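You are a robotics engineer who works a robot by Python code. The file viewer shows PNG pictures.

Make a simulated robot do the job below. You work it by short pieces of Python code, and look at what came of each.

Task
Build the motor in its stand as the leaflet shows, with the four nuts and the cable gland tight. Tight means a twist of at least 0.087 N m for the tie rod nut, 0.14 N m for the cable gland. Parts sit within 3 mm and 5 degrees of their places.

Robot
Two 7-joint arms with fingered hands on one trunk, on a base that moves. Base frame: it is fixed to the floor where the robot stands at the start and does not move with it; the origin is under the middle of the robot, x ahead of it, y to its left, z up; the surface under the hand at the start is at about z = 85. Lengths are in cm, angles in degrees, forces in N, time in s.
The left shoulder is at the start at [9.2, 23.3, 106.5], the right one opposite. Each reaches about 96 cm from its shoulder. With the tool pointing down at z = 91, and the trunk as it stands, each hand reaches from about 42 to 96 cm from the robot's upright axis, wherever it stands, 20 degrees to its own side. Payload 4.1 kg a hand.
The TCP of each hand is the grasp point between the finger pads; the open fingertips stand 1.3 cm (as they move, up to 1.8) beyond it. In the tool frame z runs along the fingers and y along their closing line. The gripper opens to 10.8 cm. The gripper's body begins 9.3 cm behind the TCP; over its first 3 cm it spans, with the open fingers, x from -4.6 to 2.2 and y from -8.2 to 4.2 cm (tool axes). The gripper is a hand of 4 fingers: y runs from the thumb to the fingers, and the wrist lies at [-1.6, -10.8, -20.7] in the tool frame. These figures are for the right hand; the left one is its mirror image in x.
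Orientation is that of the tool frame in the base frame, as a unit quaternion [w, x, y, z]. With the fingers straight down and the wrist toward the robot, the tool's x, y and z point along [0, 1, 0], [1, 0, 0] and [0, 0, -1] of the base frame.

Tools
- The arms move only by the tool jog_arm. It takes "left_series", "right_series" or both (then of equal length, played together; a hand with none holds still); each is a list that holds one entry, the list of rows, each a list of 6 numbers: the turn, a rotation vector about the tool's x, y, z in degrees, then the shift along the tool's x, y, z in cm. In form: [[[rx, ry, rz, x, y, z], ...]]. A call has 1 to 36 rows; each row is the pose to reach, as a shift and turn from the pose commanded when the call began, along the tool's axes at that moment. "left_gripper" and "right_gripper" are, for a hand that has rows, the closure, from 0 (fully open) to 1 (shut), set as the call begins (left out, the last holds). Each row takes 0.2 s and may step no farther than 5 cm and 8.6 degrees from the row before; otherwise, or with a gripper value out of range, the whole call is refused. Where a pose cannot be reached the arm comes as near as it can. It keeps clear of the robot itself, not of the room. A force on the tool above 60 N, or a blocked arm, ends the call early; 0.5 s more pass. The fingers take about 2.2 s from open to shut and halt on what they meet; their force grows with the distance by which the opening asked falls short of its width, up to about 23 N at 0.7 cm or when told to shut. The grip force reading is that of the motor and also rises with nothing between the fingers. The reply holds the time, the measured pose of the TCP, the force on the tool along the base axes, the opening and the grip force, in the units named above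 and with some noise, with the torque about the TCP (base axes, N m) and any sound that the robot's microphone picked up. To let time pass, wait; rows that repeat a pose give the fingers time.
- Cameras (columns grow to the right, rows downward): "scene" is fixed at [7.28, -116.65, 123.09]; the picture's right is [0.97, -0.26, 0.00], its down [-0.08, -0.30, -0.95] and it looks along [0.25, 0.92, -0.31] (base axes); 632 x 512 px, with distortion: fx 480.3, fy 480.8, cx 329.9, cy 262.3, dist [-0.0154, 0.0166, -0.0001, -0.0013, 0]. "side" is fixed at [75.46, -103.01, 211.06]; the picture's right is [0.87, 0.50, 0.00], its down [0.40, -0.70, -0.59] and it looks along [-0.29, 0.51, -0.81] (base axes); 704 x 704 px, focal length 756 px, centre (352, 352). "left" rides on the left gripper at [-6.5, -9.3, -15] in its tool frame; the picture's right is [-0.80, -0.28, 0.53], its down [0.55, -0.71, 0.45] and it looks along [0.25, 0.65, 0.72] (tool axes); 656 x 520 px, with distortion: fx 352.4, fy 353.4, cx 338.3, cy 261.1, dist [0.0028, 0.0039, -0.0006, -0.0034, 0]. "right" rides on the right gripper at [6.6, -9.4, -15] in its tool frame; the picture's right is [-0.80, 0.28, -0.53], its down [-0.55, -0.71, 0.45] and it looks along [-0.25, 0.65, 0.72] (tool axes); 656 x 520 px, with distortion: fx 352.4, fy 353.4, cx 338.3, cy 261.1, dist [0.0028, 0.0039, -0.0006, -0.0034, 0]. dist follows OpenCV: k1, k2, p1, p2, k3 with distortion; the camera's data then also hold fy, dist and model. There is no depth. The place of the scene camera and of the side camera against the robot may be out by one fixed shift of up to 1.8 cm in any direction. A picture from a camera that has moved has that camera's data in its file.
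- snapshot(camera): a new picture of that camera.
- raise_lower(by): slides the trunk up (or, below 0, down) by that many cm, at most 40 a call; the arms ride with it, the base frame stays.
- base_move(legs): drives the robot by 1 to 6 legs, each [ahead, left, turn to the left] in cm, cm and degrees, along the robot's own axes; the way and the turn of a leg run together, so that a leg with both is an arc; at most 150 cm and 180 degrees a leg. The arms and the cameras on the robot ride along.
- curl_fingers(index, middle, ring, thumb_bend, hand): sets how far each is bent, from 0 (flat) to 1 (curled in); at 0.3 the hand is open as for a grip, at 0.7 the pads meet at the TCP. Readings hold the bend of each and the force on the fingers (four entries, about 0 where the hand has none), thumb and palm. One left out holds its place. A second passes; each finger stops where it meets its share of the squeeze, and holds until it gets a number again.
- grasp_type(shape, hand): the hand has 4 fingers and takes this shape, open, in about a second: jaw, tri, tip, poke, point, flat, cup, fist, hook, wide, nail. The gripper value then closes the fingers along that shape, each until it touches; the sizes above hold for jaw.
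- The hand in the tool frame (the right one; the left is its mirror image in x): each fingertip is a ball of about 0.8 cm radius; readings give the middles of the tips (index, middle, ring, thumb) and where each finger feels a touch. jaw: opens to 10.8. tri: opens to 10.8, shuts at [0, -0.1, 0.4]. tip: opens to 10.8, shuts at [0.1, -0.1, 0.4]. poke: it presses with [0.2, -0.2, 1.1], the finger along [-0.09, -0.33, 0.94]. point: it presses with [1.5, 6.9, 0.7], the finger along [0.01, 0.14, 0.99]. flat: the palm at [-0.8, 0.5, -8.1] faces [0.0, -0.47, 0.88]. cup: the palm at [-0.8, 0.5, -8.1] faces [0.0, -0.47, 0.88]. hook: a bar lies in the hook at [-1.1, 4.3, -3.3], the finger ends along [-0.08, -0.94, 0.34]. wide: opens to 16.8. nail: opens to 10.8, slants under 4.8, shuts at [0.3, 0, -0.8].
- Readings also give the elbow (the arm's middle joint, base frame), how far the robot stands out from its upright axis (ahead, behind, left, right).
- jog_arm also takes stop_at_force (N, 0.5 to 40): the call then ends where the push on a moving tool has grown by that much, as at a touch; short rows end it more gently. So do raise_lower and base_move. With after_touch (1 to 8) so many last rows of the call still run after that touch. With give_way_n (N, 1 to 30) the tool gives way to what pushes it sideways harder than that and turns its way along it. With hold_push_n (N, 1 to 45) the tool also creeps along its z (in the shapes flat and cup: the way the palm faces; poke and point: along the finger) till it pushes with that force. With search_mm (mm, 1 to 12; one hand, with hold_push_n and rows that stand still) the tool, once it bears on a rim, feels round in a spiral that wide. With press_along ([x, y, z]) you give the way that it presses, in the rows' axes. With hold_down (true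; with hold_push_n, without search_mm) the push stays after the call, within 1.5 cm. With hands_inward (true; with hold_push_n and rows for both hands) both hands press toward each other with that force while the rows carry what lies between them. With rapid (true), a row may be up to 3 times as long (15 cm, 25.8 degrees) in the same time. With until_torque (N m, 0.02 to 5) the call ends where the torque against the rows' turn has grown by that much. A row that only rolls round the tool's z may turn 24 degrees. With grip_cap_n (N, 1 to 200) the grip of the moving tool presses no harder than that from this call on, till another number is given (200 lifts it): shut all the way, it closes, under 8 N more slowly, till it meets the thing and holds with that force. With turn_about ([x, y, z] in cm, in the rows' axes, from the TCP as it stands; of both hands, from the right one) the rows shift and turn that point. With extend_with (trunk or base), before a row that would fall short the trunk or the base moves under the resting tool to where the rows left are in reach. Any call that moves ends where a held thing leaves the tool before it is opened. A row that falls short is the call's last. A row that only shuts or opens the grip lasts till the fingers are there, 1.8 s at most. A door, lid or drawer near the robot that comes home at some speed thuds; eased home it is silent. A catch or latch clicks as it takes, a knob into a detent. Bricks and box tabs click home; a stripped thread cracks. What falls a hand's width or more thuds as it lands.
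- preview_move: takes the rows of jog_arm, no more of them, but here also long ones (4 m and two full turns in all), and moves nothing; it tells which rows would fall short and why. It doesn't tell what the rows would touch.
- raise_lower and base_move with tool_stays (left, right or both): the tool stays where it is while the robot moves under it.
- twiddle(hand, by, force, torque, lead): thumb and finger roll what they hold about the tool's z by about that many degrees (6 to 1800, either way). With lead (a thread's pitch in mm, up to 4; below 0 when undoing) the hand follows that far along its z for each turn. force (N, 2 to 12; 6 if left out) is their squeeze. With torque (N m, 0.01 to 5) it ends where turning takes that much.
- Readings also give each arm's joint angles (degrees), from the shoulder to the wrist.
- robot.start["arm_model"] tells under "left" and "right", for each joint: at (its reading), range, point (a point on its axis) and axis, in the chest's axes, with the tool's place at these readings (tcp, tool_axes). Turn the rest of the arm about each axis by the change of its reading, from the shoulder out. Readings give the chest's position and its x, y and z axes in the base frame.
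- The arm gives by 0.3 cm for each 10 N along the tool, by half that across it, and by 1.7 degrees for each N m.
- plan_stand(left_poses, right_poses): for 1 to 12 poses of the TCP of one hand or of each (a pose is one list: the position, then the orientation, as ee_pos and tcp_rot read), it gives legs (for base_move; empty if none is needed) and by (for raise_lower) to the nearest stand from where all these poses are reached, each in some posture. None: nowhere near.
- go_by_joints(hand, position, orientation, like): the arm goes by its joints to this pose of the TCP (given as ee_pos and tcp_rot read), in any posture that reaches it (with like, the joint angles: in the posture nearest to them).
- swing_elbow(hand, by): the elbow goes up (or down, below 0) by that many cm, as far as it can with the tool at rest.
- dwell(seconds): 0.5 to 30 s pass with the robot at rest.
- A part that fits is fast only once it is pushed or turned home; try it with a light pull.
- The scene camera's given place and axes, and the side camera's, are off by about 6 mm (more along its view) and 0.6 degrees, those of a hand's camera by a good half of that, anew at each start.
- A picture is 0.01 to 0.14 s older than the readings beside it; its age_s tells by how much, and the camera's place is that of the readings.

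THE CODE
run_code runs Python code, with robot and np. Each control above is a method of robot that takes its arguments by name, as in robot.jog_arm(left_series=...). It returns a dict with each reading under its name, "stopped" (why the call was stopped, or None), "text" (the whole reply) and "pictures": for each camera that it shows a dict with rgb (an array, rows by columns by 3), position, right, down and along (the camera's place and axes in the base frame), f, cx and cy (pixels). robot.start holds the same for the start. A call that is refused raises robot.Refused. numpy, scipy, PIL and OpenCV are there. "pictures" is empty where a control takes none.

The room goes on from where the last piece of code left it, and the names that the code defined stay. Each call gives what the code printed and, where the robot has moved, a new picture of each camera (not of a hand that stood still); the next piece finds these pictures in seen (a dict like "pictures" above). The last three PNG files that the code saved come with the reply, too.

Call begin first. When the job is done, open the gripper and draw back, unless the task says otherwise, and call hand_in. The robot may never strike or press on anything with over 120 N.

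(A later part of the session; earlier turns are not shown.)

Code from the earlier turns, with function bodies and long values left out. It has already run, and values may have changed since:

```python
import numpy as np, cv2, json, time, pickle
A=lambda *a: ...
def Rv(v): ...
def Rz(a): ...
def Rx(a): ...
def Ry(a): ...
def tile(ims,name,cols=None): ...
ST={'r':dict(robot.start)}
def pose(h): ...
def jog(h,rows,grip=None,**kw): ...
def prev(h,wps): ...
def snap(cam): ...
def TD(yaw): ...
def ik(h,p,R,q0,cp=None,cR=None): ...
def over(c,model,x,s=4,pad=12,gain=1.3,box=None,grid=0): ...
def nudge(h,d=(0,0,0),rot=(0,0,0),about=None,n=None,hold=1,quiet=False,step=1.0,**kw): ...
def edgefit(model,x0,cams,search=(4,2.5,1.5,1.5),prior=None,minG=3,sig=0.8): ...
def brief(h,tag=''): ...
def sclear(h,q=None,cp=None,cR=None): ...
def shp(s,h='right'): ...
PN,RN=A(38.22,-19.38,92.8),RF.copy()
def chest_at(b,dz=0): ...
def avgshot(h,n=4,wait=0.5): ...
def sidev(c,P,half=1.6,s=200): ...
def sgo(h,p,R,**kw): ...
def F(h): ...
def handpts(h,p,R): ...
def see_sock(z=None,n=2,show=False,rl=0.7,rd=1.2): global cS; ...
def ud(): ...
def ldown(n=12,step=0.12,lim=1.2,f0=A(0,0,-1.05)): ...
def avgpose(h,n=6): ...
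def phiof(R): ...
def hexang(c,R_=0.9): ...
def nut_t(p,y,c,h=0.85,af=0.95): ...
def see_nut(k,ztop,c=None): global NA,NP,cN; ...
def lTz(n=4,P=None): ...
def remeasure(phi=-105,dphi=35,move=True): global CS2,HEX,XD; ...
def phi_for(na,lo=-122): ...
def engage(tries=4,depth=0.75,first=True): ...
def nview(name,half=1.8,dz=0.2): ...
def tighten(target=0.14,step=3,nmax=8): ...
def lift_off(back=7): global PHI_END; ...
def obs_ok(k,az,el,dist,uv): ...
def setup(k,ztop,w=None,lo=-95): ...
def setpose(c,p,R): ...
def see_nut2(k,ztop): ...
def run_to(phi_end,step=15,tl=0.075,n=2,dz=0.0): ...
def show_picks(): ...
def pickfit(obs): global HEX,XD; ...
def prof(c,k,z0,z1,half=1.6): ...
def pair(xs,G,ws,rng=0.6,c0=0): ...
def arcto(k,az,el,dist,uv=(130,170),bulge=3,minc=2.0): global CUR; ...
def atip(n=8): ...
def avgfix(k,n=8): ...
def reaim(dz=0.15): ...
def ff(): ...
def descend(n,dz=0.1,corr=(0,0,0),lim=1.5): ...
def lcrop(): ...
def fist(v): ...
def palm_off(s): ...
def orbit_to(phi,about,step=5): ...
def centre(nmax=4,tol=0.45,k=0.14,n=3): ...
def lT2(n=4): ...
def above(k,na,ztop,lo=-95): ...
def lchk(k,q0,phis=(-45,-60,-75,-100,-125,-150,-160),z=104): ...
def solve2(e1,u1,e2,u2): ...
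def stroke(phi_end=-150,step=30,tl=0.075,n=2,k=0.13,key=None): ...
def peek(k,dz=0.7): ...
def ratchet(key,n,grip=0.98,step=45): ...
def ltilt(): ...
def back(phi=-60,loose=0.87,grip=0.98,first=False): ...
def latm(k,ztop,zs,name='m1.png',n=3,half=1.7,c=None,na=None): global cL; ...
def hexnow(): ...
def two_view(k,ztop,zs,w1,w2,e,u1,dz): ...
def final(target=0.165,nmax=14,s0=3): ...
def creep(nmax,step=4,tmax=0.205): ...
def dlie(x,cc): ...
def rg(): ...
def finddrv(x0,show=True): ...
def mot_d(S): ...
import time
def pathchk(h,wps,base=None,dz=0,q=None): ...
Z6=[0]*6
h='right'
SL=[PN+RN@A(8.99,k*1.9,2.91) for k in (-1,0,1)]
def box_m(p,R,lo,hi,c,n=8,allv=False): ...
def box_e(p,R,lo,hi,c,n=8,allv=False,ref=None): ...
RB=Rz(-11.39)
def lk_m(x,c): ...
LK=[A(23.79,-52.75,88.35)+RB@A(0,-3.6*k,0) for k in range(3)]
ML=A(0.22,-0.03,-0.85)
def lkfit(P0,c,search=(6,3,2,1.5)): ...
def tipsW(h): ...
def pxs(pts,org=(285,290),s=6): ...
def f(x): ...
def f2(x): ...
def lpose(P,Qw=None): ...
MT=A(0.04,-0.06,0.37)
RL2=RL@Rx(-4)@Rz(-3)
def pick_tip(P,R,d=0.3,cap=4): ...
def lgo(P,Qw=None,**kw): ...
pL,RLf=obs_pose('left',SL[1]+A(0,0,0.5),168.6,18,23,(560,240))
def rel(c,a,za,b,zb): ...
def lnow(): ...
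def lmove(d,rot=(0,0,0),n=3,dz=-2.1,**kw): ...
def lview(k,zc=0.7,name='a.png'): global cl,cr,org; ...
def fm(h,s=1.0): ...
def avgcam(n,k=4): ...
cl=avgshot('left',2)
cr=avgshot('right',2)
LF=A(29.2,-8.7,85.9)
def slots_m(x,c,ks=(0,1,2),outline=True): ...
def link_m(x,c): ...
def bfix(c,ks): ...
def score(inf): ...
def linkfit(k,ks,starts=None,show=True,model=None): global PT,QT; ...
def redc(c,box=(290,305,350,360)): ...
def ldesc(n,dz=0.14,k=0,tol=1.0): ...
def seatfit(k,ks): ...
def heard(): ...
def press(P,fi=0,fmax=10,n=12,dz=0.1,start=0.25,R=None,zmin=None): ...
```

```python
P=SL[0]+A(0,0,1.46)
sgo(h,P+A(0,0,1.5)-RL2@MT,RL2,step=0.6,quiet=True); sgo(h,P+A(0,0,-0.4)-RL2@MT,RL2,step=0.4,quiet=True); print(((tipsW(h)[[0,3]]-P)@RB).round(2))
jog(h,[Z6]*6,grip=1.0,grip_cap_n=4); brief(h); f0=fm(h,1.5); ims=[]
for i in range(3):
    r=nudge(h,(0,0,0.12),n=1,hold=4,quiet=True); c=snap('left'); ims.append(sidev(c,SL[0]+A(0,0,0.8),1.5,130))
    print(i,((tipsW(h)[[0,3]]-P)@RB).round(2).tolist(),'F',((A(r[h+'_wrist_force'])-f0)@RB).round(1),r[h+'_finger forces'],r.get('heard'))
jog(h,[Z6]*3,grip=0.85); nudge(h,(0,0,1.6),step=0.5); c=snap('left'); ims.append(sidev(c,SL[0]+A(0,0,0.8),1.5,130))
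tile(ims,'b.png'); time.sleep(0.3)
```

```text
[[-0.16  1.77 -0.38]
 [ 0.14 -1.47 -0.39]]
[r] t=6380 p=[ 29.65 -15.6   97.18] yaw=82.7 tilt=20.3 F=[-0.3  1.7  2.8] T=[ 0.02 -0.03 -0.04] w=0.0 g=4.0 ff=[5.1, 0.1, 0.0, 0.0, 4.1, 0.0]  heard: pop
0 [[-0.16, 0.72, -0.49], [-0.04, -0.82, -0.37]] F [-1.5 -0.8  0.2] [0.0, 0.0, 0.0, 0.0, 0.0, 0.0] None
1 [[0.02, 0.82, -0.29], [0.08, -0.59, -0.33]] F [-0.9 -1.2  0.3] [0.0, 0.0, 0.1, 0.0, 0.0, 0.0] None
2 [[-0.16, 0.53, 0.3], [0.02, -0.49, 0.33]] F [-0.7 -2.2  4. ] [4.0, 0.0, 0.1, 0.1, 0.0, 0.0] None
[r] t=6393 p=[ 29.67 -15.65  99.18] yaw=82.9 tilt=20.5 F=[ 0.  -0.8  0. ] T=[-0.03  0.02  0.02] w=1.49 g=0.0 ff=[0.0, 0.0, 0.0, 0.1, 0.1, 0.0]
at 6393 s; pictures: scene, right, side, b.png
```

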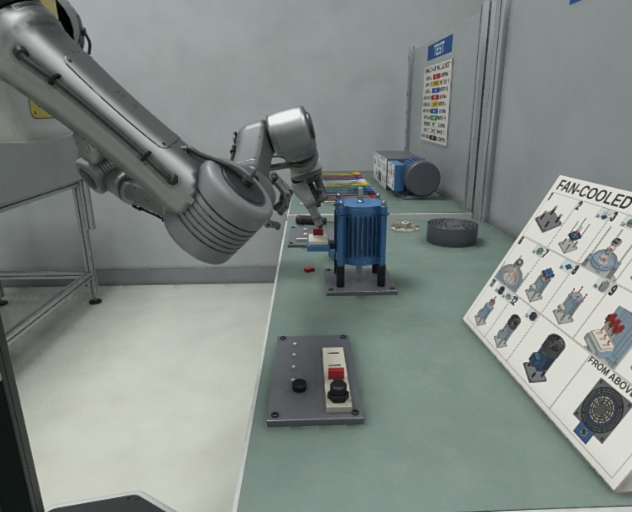

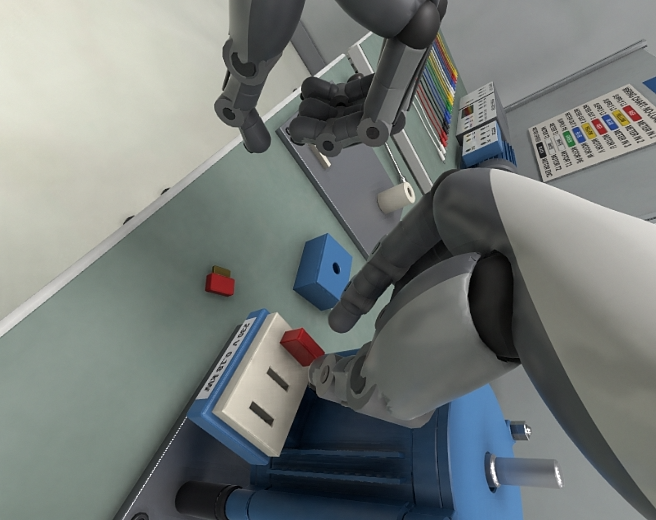

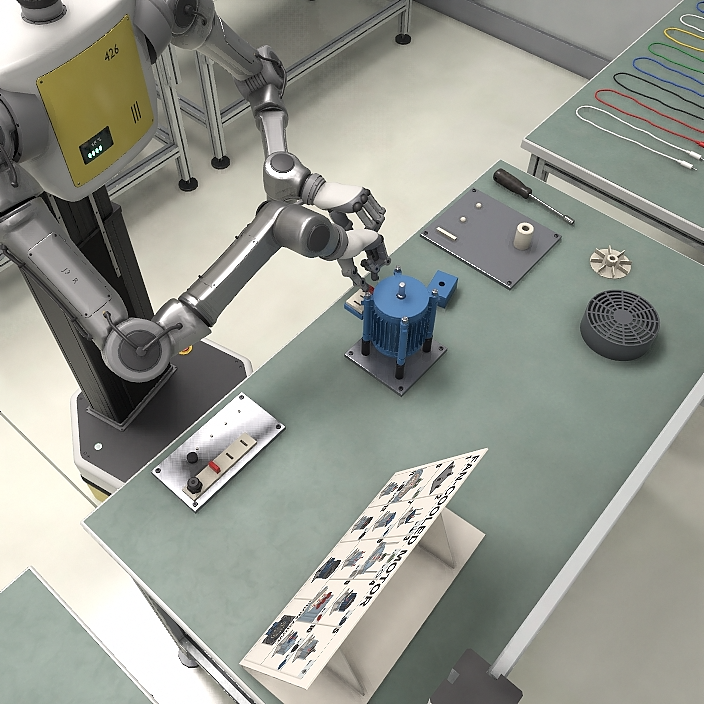

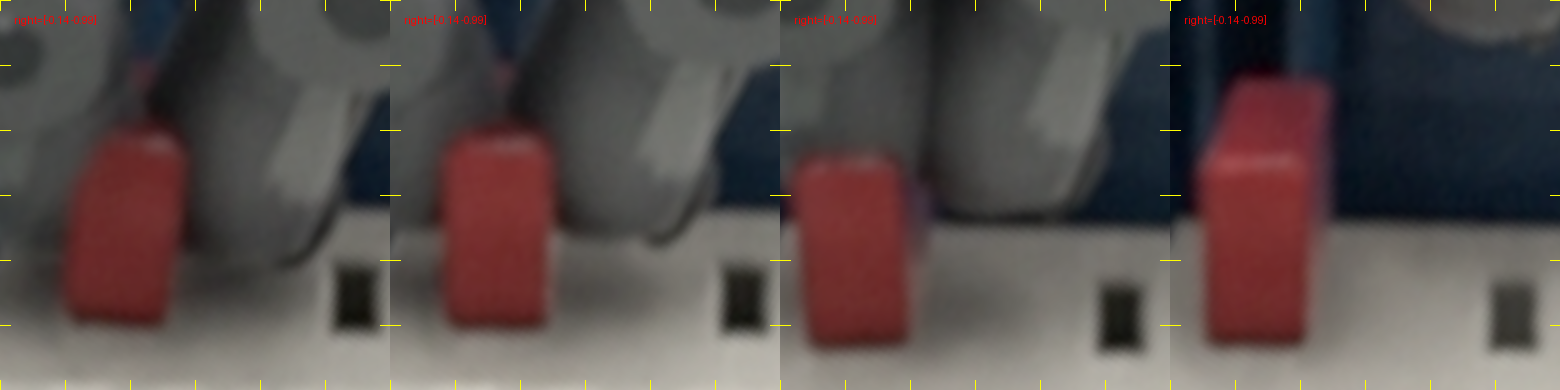

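```python
HEARD=[]
def upd(r):
    ST['r'].update({k:v for k,v in r.items() if k!='pictures'}); ST['last']=r
    if r.get('heard'): HEARD.append((r.get('clock'),r['heard'])); print('   HEARD',r['heard'],r.get('clock'))
    return r
lview(0); seatfit(0,(1,2))
press(SL[0]+A(0,0,1.5),fmax=12,start=0.35)
lview(0); seatfit(0,(1,2)); nudge(h,(0,0,1.6),step=0.4)
```

```text
link 0 top centre rel. slot [0.07 0.03 1.45] rot [ 1.3 -0.3  0.2] used 77/96 med 0.23px in 0.81
0 [ 0.03 -0.02  0.99] F [-0.2  0.5  0.9] ff 0.1 0.0 None
1 [ 0.02 -0.1   0.82] F [-0.1 -0.2  0.7] ff 0.0 0.1 None
   HEARD snap 6399.3
2 [ 0.1  -0.03  0.83] F [0.2 0.1 1.8] ff 1.4 0.0 snap
link 0 top centre rel. slot [0.06 0.01 1.44] rot [1.7 0.8 0.5] used 78/96 med 0.24px in 0.86
[r] t=6401 p=[ 29.49 -17.25 100.04] yaw=83.0 tilt=20.5 F=[0.6 0.4 0.2] T=[ 0.02 -0.01 -0.04] w=1.51 g=0.1 ff=[0.0, 0.1, 0.1, 0.1, 0.0, 0.1]
at 6401 s; pictures: scene, right, side, a.png
```

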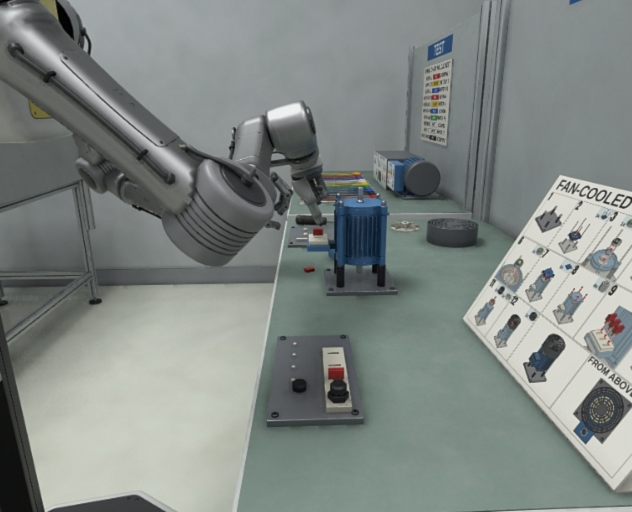

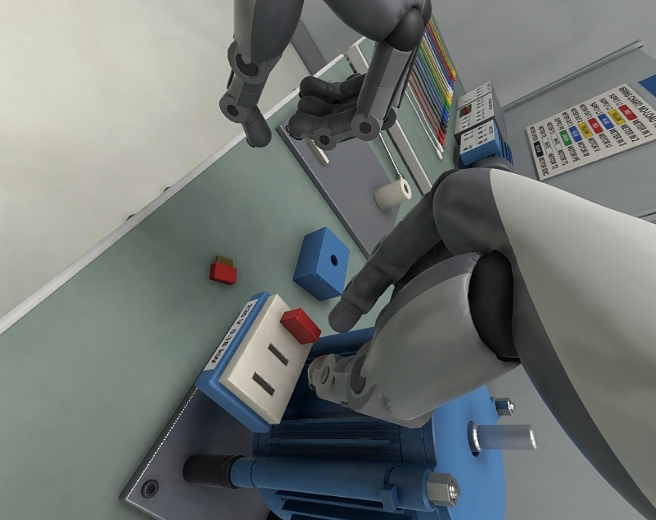

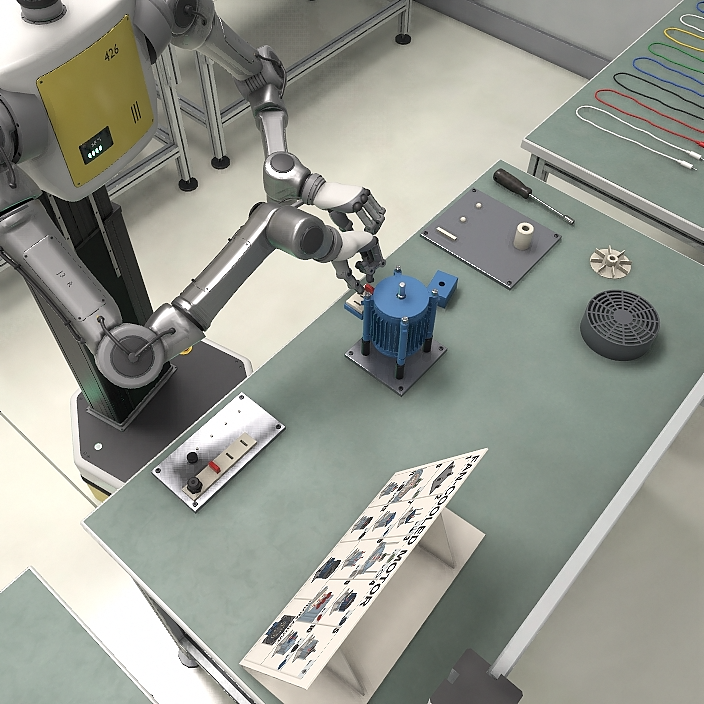

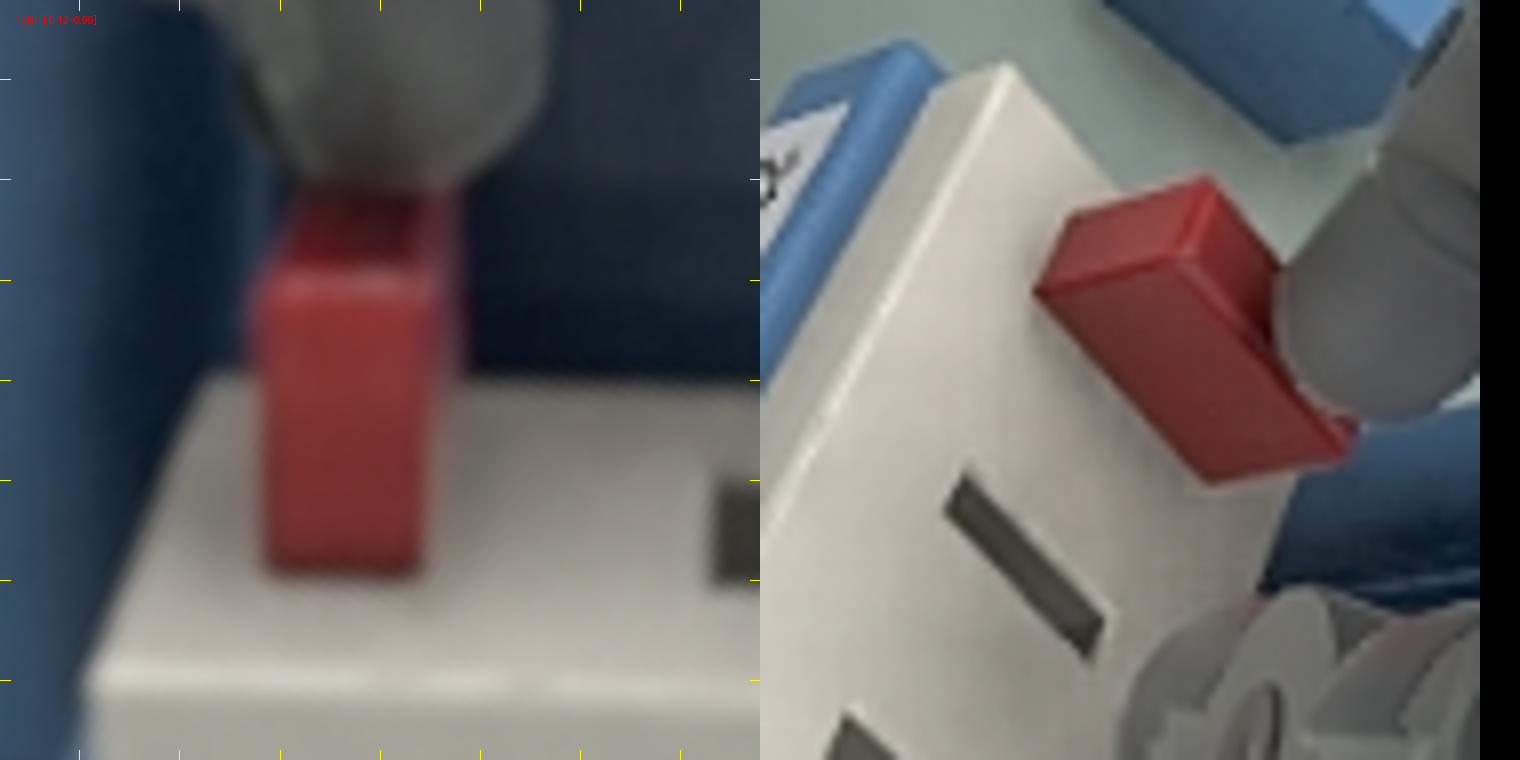

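```python
q0=A(ST['r']['right_joint angles'])
for b in [(-27.5,-29,0),(-22,-45,0)]:
    cp,cR=chest_at(b,0); q=q0; print(b)
    for P,R in [(LF,TD(19)@Ry(-8)),((24,-35,100),TD(50)),(LK[2],TD(78.6)),(LK[2],TD(78.6)@Ry(35)),(LK[1]+A(0,0,4),TD(35)@Ry(0)),(LK[1]+A(0,0,4),TD(-11.4)@Ry(-25)),(LK[1],TD(-11.4)@Ry(-55))]:
        q,e=ik(h,A(P),R,q,cp,cR); s=sclear(h,q,cp,cR); print('  ',q.round(),round(e,1),s['leaf'],s['bench'])
c=avgshot(h,3)
def flat_m(x,c):
    Q=Rz(x[3]); return box_e(A(x[:3]),Q,(-1.1,-.65,-.8),(1.1,.65,0),c,ref=(LF,Rz(19),(-1.1,-.65,-.8),(1.1,.65,0)))
x,inf=edgefit(flat_m,np.r_[LF,19],[c,cl],search=(6,4,2,1.5),prior=[1,1,.05,5]); print(x,inf)
tile([over(c,flat_m,x,8),over(cl,flat_m,x,8)],'a.png'); time.sleep(0.3)
```

```text
(-27.5, -29, 0)
   [ 31. -16. -54.  62. -16. -70.  48.] 0 43.4 12.9
   [ 20.  21. -33. 125.  31. -88.   6.] 0 37.8 26.9
   [ 10.  47. -20. 106.  77. -72. -53.] 0 27.2 15.3
   [ 29.  42. -27.  74.  98. -95. -50.] 0 16.1 11.4
   [  4.  45. -24. 123.  39. -63.   6.] 0 33.8 19.3
   [  8.  22. -36. 114. -20. -99.  39.] 0 35.8 17.7
   [  15.   19.  -52.   91.  -36. -107.   38.] 0 31.2 6.1
(-22, -45, 0)
   [  72.  -20. -110.   51.   40.  -64.   96.] 7.1 38.1 12.7
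   [  82.   30. -110.  122.   21.  -53.   91.] 0 36.1 26.9
   [  67.   58. -122.  112.   -6.   -6.   65.] 0 27.2 15.3
   [  76.   45. -137.   88.   13.   40.   77.] 0 16.6 11.4
   [  58.   56. -108.  128.   -1.  -52.   89.] 0 33.8 19.3
   [  64.   30. -107.  124.   33. -112.  120.] 0 34.5 18.4
   [  76.    7. -125.  102.   63. -111.  119.] 0 31.2 9.6
[29.21 -8.63 85.82 20.76] used 92/96 med 0.28px in 0.74
at 6402 s; pictures: scene, side, a.png
```

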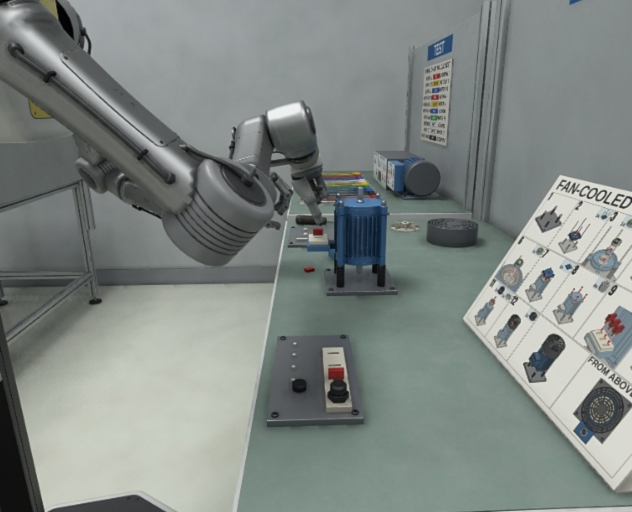

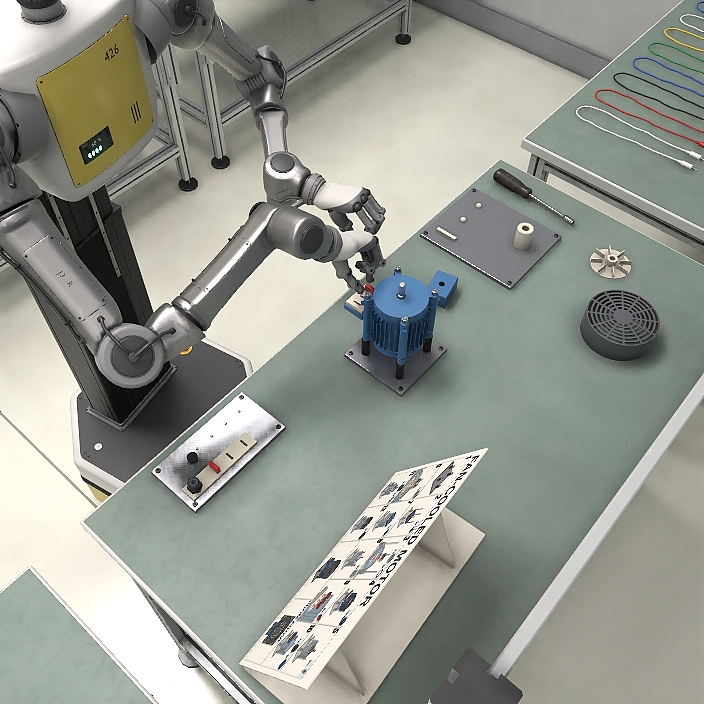

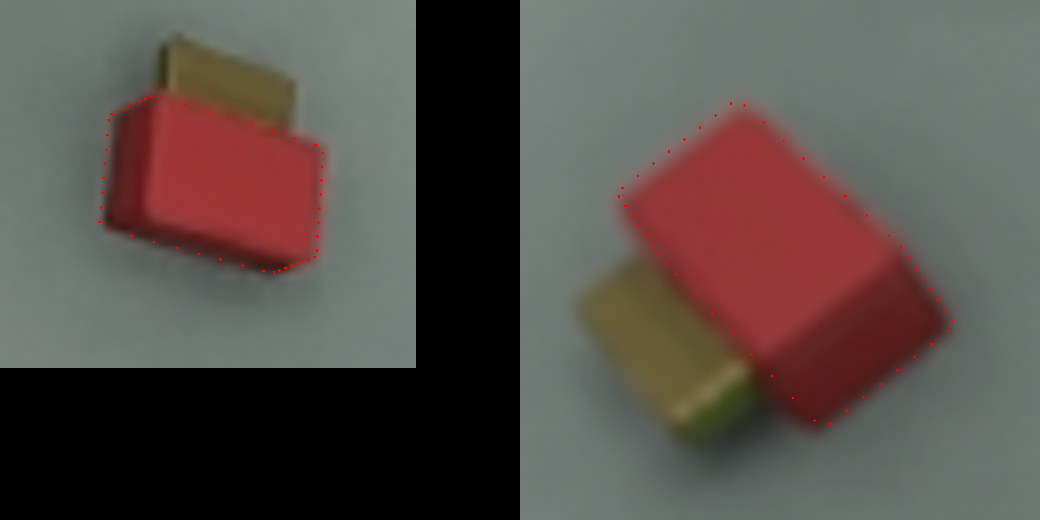

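```python
print(robot.start['arm_model']['right']['range'])
for b in [(-27.5,-29,0),(-27.5,-29,-15),(-33,-29,0)]:
  for dz in (0,6):
    cp,cR=chest_at(b,dz); q=A([10,47,-20,106,77,-72,-53.]); print(b,dz)
    for P,R in [(LK[2],TD(78.6)@Ry(42)),(LK[1]+A(0,0,4),TD(35)@Ry(0)),(LK[0],TD(-11.4)@Ry(-48))]:
        q,e=ik(h,A(P),R,q,cp,cR); s=sclear(h,q,cp,cR); print('  ',q.round(),round(e,1),s['leaf'],s['bench'])
```

```text
[[-66.0, 170.0], [-23.0, 147.0], [-147.0, 147.0], [2.0, 144.0], [-164.0, 164.0], [-115.0, 115.0], [-172.0, 172.0]]
(-27.5, -29, 0) 0
   [  32.   40.  -28.   65.  101. -100.  -50.] 0 13.8 10.0
   [  4.  46. -25. 123.  39. -63.   7.] 0 33.8 19.2
   [  15.   15.  -49.   92.  -35. -105.   38.] 0 31.7 8.2
(-27.5, -29, 0) 6
   [ 36.  34. -31.  48.  97. -99. -61.] 0 14.2 10.0
   [  2.  41. -27. 115.  36. -57.   2.] 0 33.8 19.2
   [  9.   7. -41.  81. -45. -92.  39.] 0 31.7 8.2
(-27.5, -29, -15) 0
   [  52.   19.  -38.   36.   94. -104.  -62.] 0 14.2 10.0
   [ 21.  35. -38. 113.  41. -66.   2.] 0 33.8 19.2
   [  25.    6.  -59.   81.  -33. -101.   38.] 0 31.7 8.2
(-27.5, -29, -15) 6
   [  56.   12.  -39.   17.   90. -100.  -75.] 2.3 17.1 11.4
   [  63.    9. -105.    5.  161.  -58.  -71.] 17.2 15.0 11.1
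   [  46.  -20. -144.    5.   56.  -72.   68.] 10.2 21.7 1.4
(-33, -29, 0) 0
   [  45.   33.  -31.   39.   97. -104.  -61.] 0 14.2 10.0
   [ 12.  46. -28. 114.  43. -61.   6.] 0 33.8 19.2
   [  23.   16.  -50.   84.  -28. -103.   41.] 0 31.7 8.2
(-33, -29, 0) 6
   [  51.   25.  -30.   16.   90. -101.  -76.] 2.1 16.9 11.4
   [ 58.  23. -97.   5. 161. -60. -73.] 17.4 14.9 10.8
   [  57.   11. -144.    5.  161.  -32.  -16.] 31.6 12.8 7.2
at 6402 s; pictures: none, as the robot has not moved
```

```python
LF=A(29.21,-8.63,85.9)
sgo('left',pL+A(-8,14,5),RLf,step=2.5,quiet=True)
nudge(h,(-5,1,2),step=1.5,quiet=True)
RF=TD(20.8)@Ry(-6)
sgo(h,(24,-7,100),RF,step=2,astep=6,quiet=True)
shp('nail'); jog(h,[Z6]*5,grip=0.69); print(ST['r']['right_fingertips'],ST['r']['right_gripper_width'])
sgo(h,LF+A(-2,1.5,5)-RF@ML,RF,step=1.5,quiet=True); sgo(h,LF+A(0,0,1.9)-RF@ML,RF,step=0.7,stop_at_force=4); print(ST['r']['right_joint angles'])
c=avgshot(h,3); x,inf=edgefit(flat_m,np.r_[LF,20.8],[c],search=(6,4,2,1.5),prior=[1,1,.02,5]); print(x,inf); over(c,flat_m,x,8,pad=25).save('a.png'); time.sleep(0.3)
```

```text
[[0.06, 2.42, -0.82], [-0.87, -0.35, -5.11], [-2.71, -0.81, -5.94], [-0.07, -2.54, -0.87]] 3.36
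[r] t=6416 p=[29.32 -8.94 87.01] yaw=20.8 tilt=6.1 F=[0.5 0.4 0.4] T=[-0.05 -0.01  0.01] w=3.36 g=0.0 ff=[0.0, 0.0, 0.0, 0.0, 0.0, 0.0]  
[53.6, -0.9, -85.5, 72.3, 14.0, -69.9, 76.4]
[29.22 -8.63 85.9  20.11] used 47/48 med 0.30px in 0.83
at 6417 s; pictures: scene, right, left, side, a.png
```

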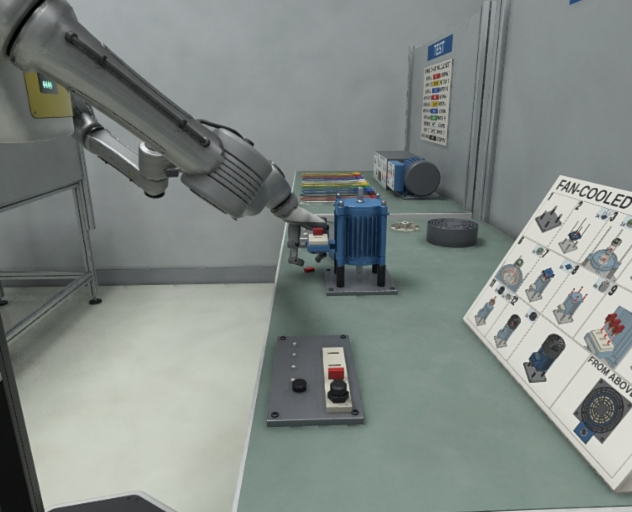

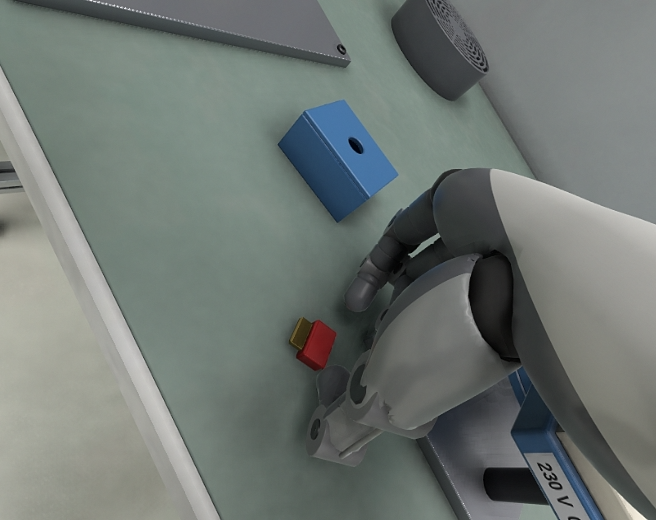

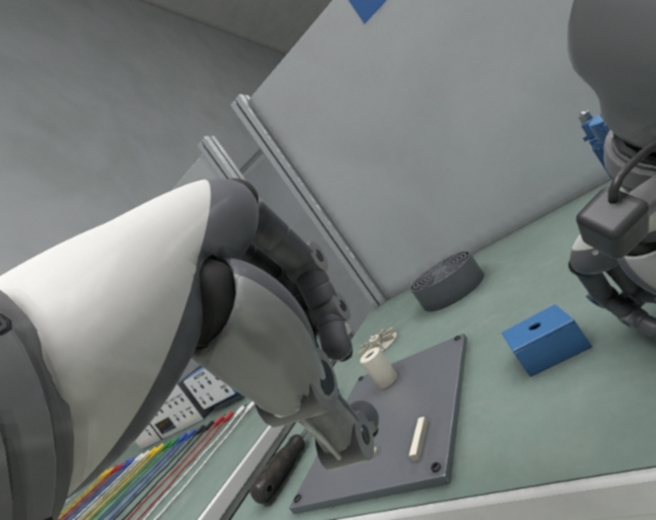

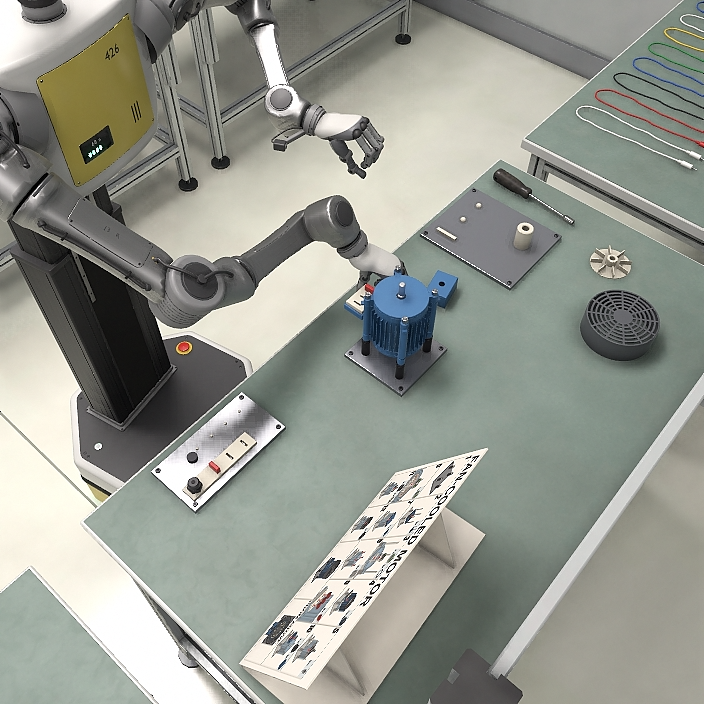

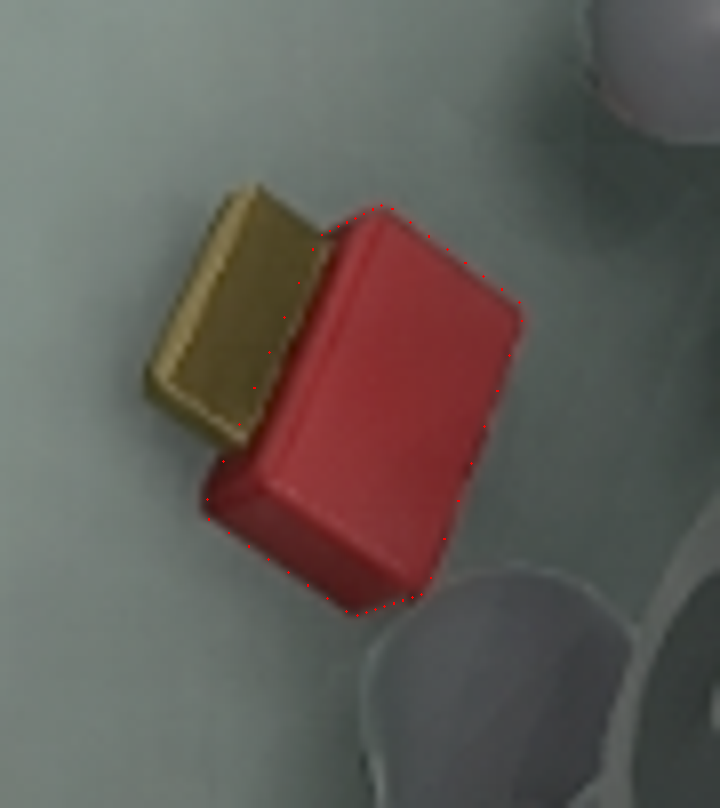

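```python
LF=A(29.22,-8.63,85.9); RF=TD(20.1)@Ry(-6); M2=A(0.07,-0.05,-0.83)
sgo(h,LF+A(0,0,0.6)-RF@M2,RF,step=0.4,stop_at_force=4,ok=True); print((tipsW(h)[[0,3]]-LF)@Rz(20.1))
pa=[float(v) for v in RF.T@A(0,0,-1)]
jog(h,[Z6]*10,hold_push_n=2.5,press_along=pa); brief(h); print((tipsW(h)[[0,3]]-LF)@Rz(20.1))
jog(h,[Z6]*9,grip=1.0,grip_cap_n=4,hold_push_n=2.5,press_along=pa); brief(h); print((tipsW(h)[[0,3]]-LF)@Rz(20.1),ST['r'].get('right_touch'))
p,R=pose(h); PF=R.T@(LF-p); QF=R.T@Rz(20.1)
fm_=lambda x,c:box_e(c['tp']+c['tR']@PF,c['tR']@QF,(-1.1,-.65,-.8),(1.1,.65,0),c,allv=True)
ims=[]
for k in range(3):
    nudge(h,(0,0,0.5),step=0.25); c=avgshot(h,2,wait=0.5 if k<2 else 2); ims.append(over(c,fm_,0,7,gain=1.5,pad=20))
print(ST['r'].get('right_touch')); tile(ims,'a.png'); time.sleep(0.3)
```

```text
[r] t=6418 p=[29.31 -8.55 85.49] yaw=20.0 tilt=5.7 F=[ 0.1  1.4 -1. ] T=[ 0.06 -0.01  0.02] w=3.36 g=0.1 ff=[0.1, 0.0, 0.0, 0.1, 0.0, 0.1]  
[[ 2.53  0.18  0.4 ]
 [-2.43  0.07  0.46]]
[r] t=6420 p=[29.24 -8.66 85.11] yaw=20.0 tilt=5.7 F=[ 0.3 -1.1  4. ] T=[ 0.04 -0.07 -0.05] w=3.36 g=0.0 ff=[3.4, 0.1, 0.0, 0.1, 0.0, 0.0]  
[[ 2.43  0.1   0.02]
 [-2.53 -0.01  0.08]]
[r] t=6423 p=[29.4  -8.64 85.15] yaw=20.0 tilt=5.8 F=[ 0.4 -0.3  3.5] T=[ 0.01  0.03 -0.01] w=1.73 g=3.7 ff=[5.5, 0.1, 0.0, 0.1, 3.6, 0.0]  
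[[ 2.03  0.2  -0.13]
 [-1.39  0.12  0.12]] [[0.28, 1.21, -0.45], None, None, [0.05, -0.85, -0.63]]
[r] t=6424 p=[29.31 -8.67 85.67] yaw=20.1 tilt=5.8 F=[0.2 0.3 0.2] T=[-0.02  0.02  0.  ] w=1.73 g=4.0 ff=[3.3, 0.0, 0.1, 0.1, 2.9, 0.1]  
[r] t=6426 p=[29.32 -8.73 86.19] yaw=20.1 tilt=5.8 F=[ 0.7 -0.5  0.9] T=[-0.01 -0.01 -0.03] w=0.27 g=0.0 ff=[0.0, 0.0, 0.0, 0.1, 0.1, 0.0] STOP:stopped in row 3 (right hand): the held thing left the tool 
[r] t=6427 p=[29.28 -8.63 86.69] yaw=20.1 tilt=6.0 F=[-0.6  0.1  0.3] T=[0.02 0.03 0.04] w=0.0 g=3.9 ff=[0.1, 0.0, 0.1, 0.1, 0.0, 0.0]  
[[0.2, 1.17, -0.65], None, None, [0.2, -1.04, -0.56]]
at 6429 s; pictures: scene, right, side, a.png
```

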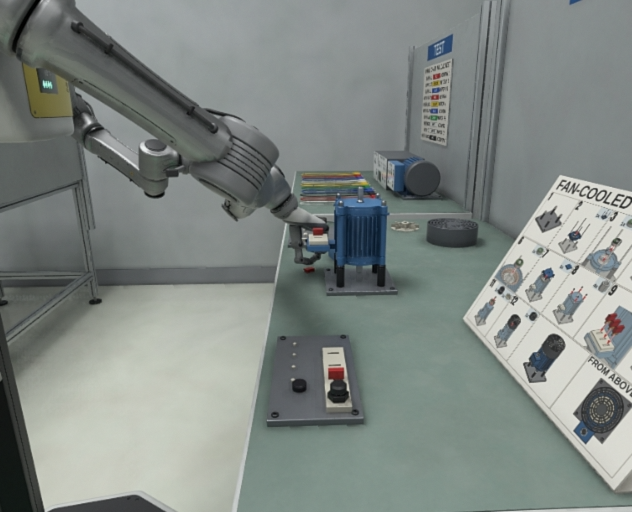

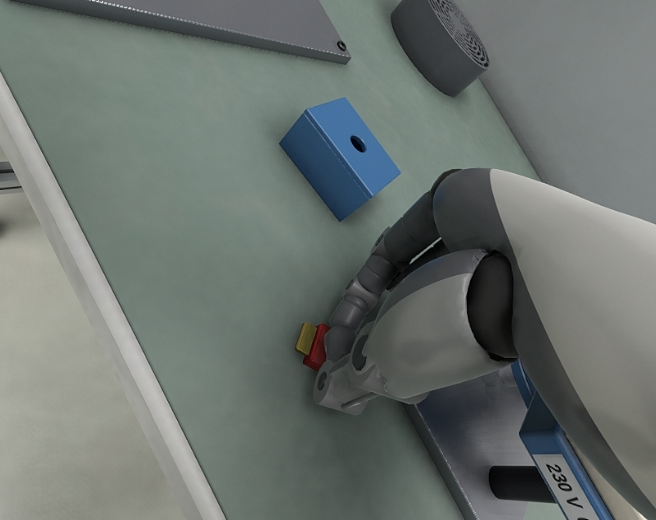

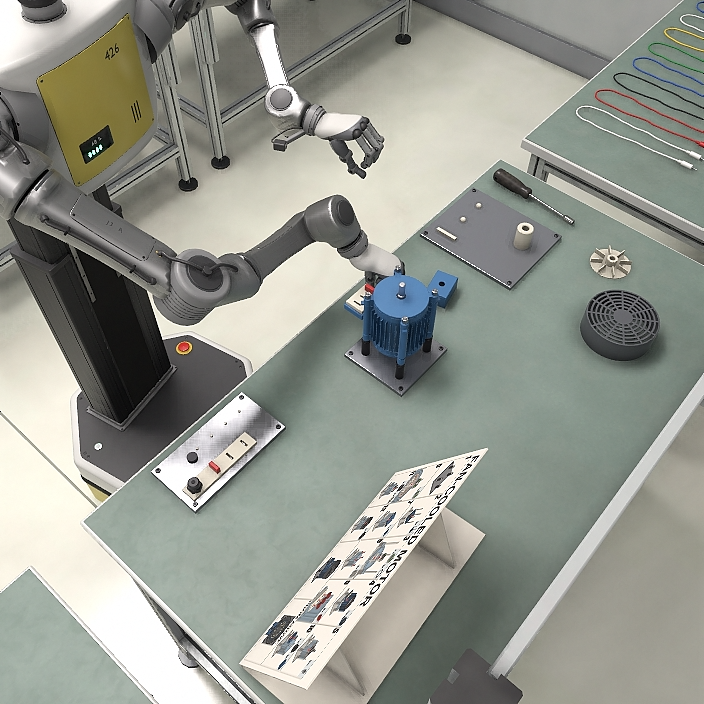

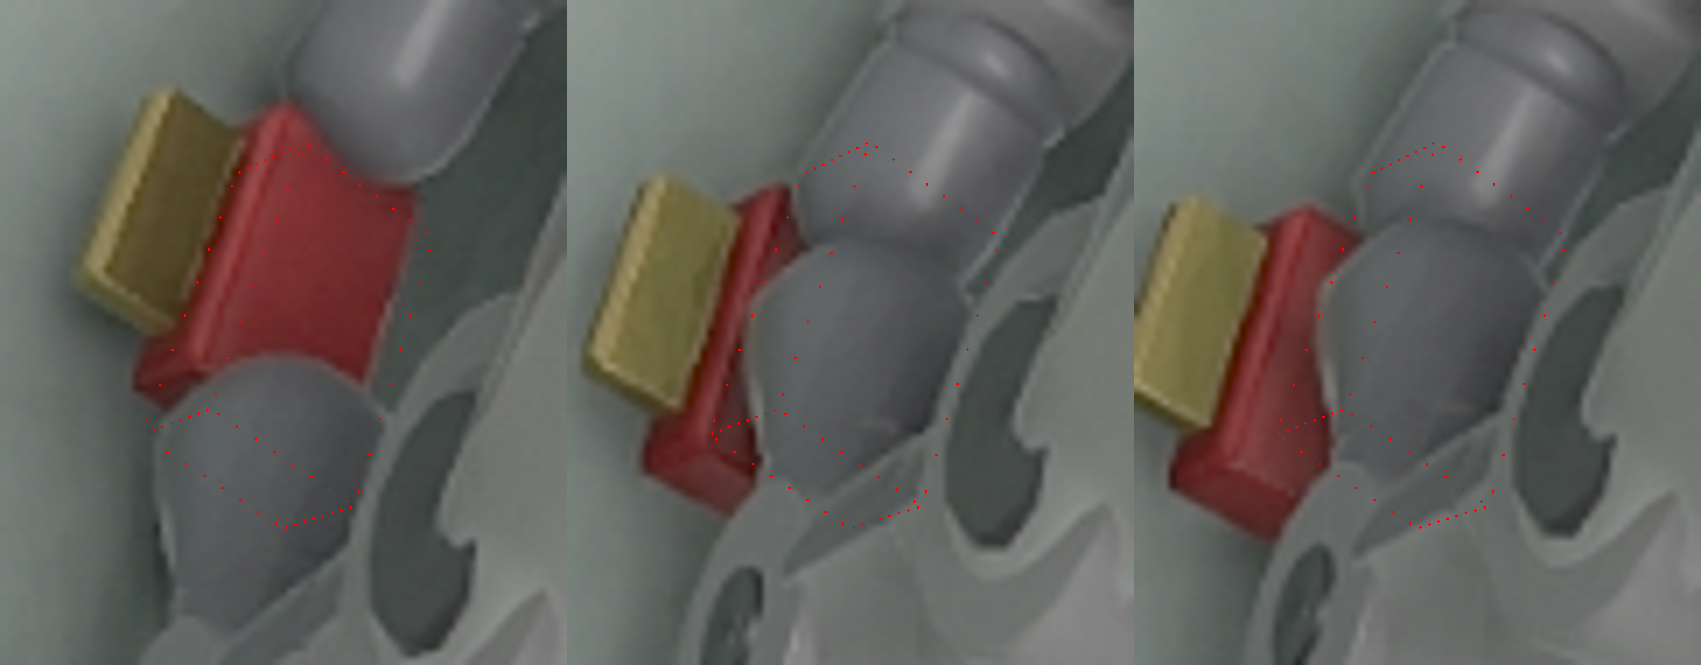

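```python
jog(h,[Z6]*6,grip=0.69); nudge(h,(0,0,0.4),quiet=True)
c=avgshot(h,3); x,inf=edgefit(flat_m,np.r_[LF,20.1],[c],search=(8,6,4,2,1.5),prior=[1,1,.02,5]); print(x,inf); im0=over(c,flat_m,x,6,pad=20)
LF=A(x[0],x[1],85.9); yw=x[3]; RF=TD(yw)@Ry(0)@Rx(-4.5)
sgo(h,LF+A(0,0,0.6)-RF@M2,RF,step=0.4,stop_at_force=4,ok=True); print((tipsW(h)[[0,3]]-LF)@Rz(yw))
pa=[float(v) for v in RF.T@A(0,0,-1)]
jog(h,[Z6]*10,hold_push_n=4,press_along=pa); brief(h); print((tipsW(h)[[0,3]]-LF)@Rz(yw))
jog(h,[Z6]*9,grip=1.0,grip_cap_n=4,hold_push_n=5,press_along=pa); brief(h); print((tipsW(h)[[0,3]]-LF)@Rz(yw),ST['r'].get('right_touch'))
p,R=pose(h); PF=R.T@(LF-p); QF=R.T@Rz(yw); ims=[im0]
for k in range(3):
    nudge(h,(0,0,0.5),step=0.25); c=avgshot(h,2,wait=0.5 if k<2 else 2); ims.append(over(c,fm_,0,6,gain=1.5,pad=20)); print(ST['r'].get('right_touch'))
tile(ims,'a.png'); time.sleep(0.3)
```

```text
[29.15 -8.7  85.9  22.4 ] used 42/48 med 0.30px in 0.69
[r] t=6433 p=[29.29 -8.71 85.69] yaw=22.3 tilt=4.9 F=[-0.2 -0.3  0.2] T=[-0.02 -0.01  0.  ] w=3.33 g=0.0 ff=[0.1, 0.1, 0.0, 0.1, 0.0, 0.0]  
[[ 2.45  0.04  0.85]
 [-2.5  -0.12  0.42]]
[r] t=6436 p=[29.16 -8.77 85.13] yaw=22.4 tilt=4.8 F=[-0.1 -2.9  4. ] T=[0.01 0.07 0.04] w=3.4 g=0.0 ff=[0.1, 0.1, 0.1, 0.0, 4.3, 0.0]  
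[[ 2.31  0.04  0.29]
 [-2.64 -0.14 -0.14]]
[r] t=6439 p=[29.2  -8.75 85.01] yaw=22.4 tilt=4.8 F=[-1.3 -1.4  4.3] T=[-0.06  0.11  0.04] w=2.04 g=3.7 ff=[3.0, 0.0, 0.1, 0.0, 7.0, 0.0]  
[[ 1.42  0.14  0.09]
 [-1.88  0.03 -0.04]] [[0.21, 0.92, -0.68], None, None, [0.37, -1.43, -0.37]]
[r] t=6440 p=[29.18 -8.73 85.31] yaw=22.3 tilt=4.9 F=[ 0.7  0.7 -0.2] T=[0.02 0.03 0.  ] w=1.96 g=3.7 ff=[2.7, 0.1, 0.0, 0.0, 2.9, 0.1]  
[[0.21, 0.98, -0.56], None, None, [0.05, -1.26, -0.83]]
[r] t=6442 p=[29.27 -8.79 85.85] yaw=22.3 tilt=4.9 F=[ 0.   0.3 -0.3] T=[0.   0.   0.01] w=2.02 g=4.0 ff=[2.6, 0.0, 0.0, 0.1, 2.7, 0.0]  
[[0.16, 1.06, -0.64], None, None, [0.21, -1.11, -0.74]]
[r] t=6443 p=[29.2  -8.78 86.23] yaw=22.3 tilt=4.9 F=[0.8 1.  0.5] T=[-0.02  0.04  0.01] w=1.88 g=3.4 ff=[2.9, 0.0, 0.0, 0.1, 3.1, 0.0]  
[[0.17, 1.0, -0.5], None, None, [0.09, -1.15, -0.86]]
at 6445 s; pictures: scene, right, side, a.png
```

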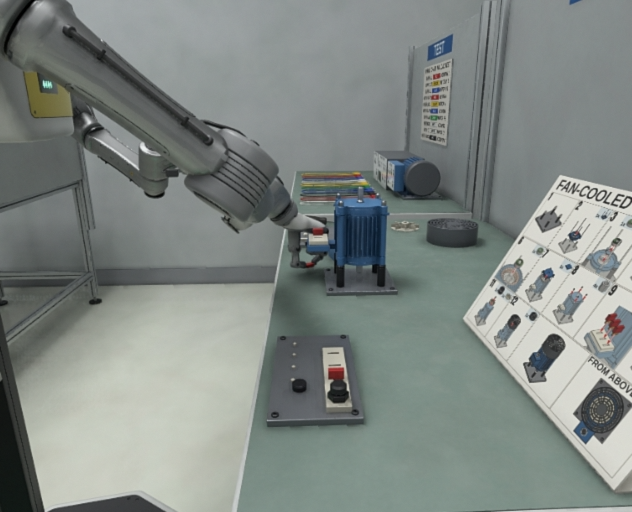

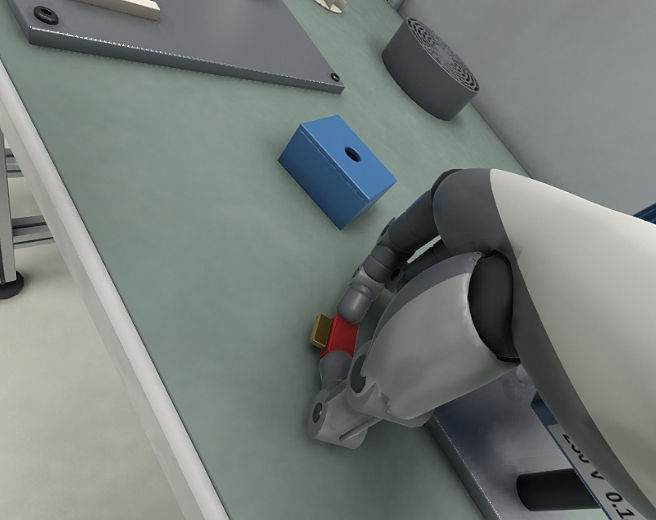

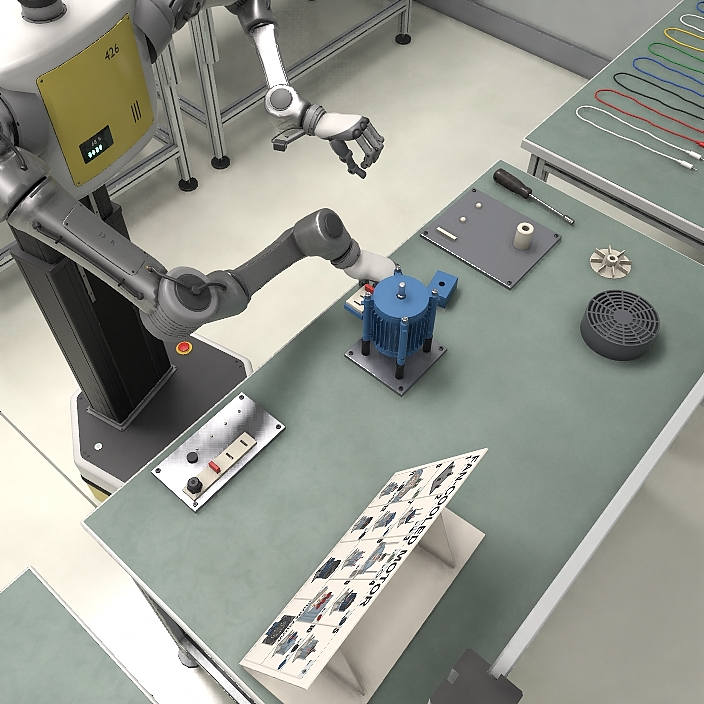

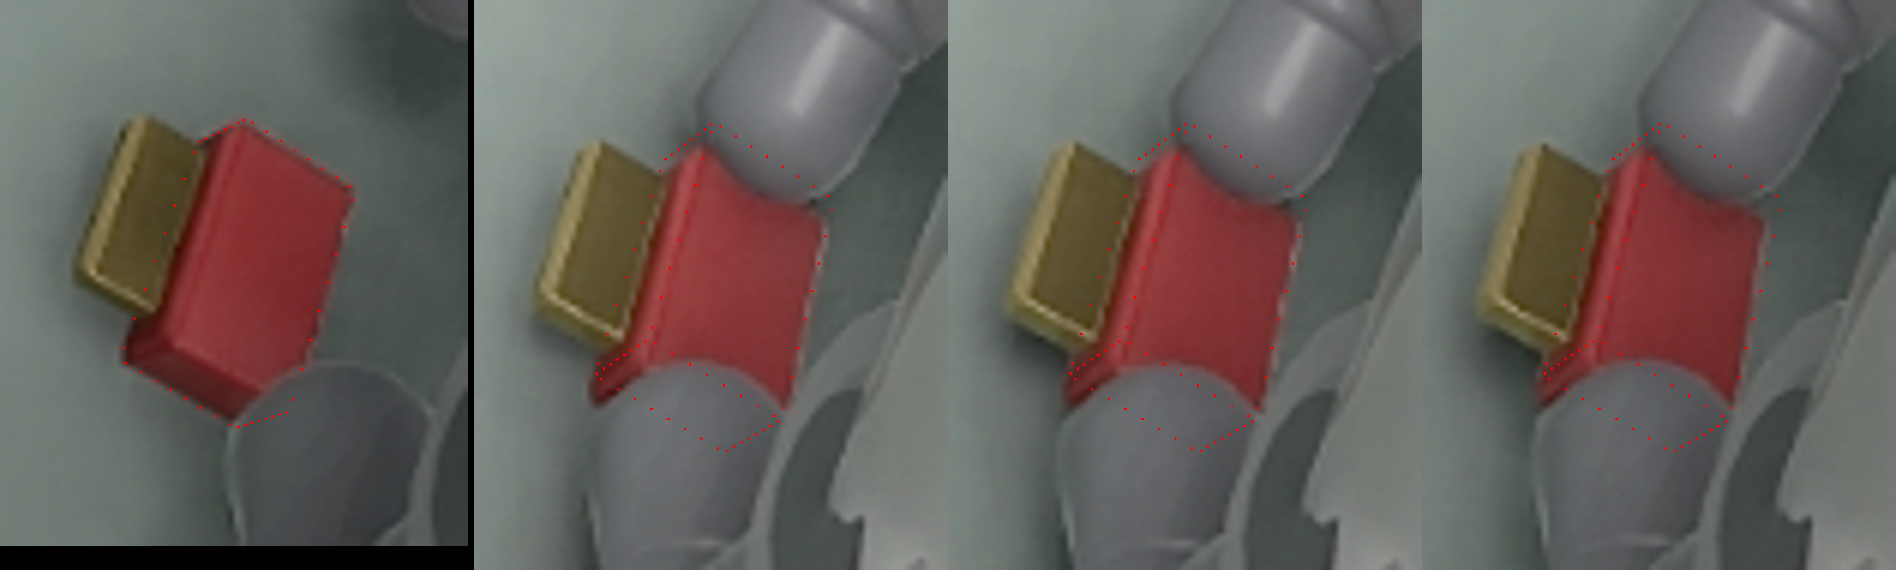

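```python
Ra=TD(8)@Rx(-40)
W=[((28,-8,87),TD(15)@Rx(-25)),((26,-9,87.3),Ra),((23.6,-26,87.3),Ra),((25,-36,88),TD(25)@Rx(-25)),((25,-46,89.5),TD(60)@Rx(-8))]
for (p_,R_) in W:
    Pts=(handpts(h,A(p_),R_)-PN)@RN; hi=Pts[:,2]>0.3; print(np.round(Pts[hi][:,0].min(),1),end=' ')
print(prev(h,[(A(a),b) for a,b in W])[:100])
for a,b in W:
    sgo(h,A(a),b,step=1.5,astep=6,quiet=True); print(ST['r']['right_finger forces'],ST['r']['right_gripper_width'],F(h))
print(ST['r']['right_joint angles'])
c=avgshot(h,3); over(c,fm_,0,8,gain=1.5,pad=20).save('a.png'); time.sleep(0.3)
```

```text
9.3 11.1 10.1 4.4 1.5 every row is in reach
right fingertips at the last pose, as now bent (base frame): [[25.5, -44.6, 90
[r] t=6447 p=[27.98 -7.88 87.08] yaw=15.1 tilt=24.5 F=[-0.2  1.  -0.1] T=[-0.01  0.02  0.03] w=0.54 g=0.0 ff=[0.0, 0.0, 0.0, 0.0, 0.0, 0.0] STOP:stopped in row 4 (right hand): the held thing left the tool 
q [46.4, 0.8, -94.1, 72.9, -19.5, -69.4, 103.0]
Traceback (most recent call last):
  File "code722", line 7, in <module>
    sgo(h,A(a),b,step=1.5,astep=6,quiet=True); print(ST['r']['right_finger forces'],ST['r']['right_gripper_width'],F(h))
    ~~~^^^^^^^^^^^^^^^^^^^^^^^^^^^^^^^^^^^^^^
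  File "code493", line 4, in sgo
    return go(h,A(p),R,**kw)
Short: move ended short
at 6447 s; pictures: scene, right, side
```

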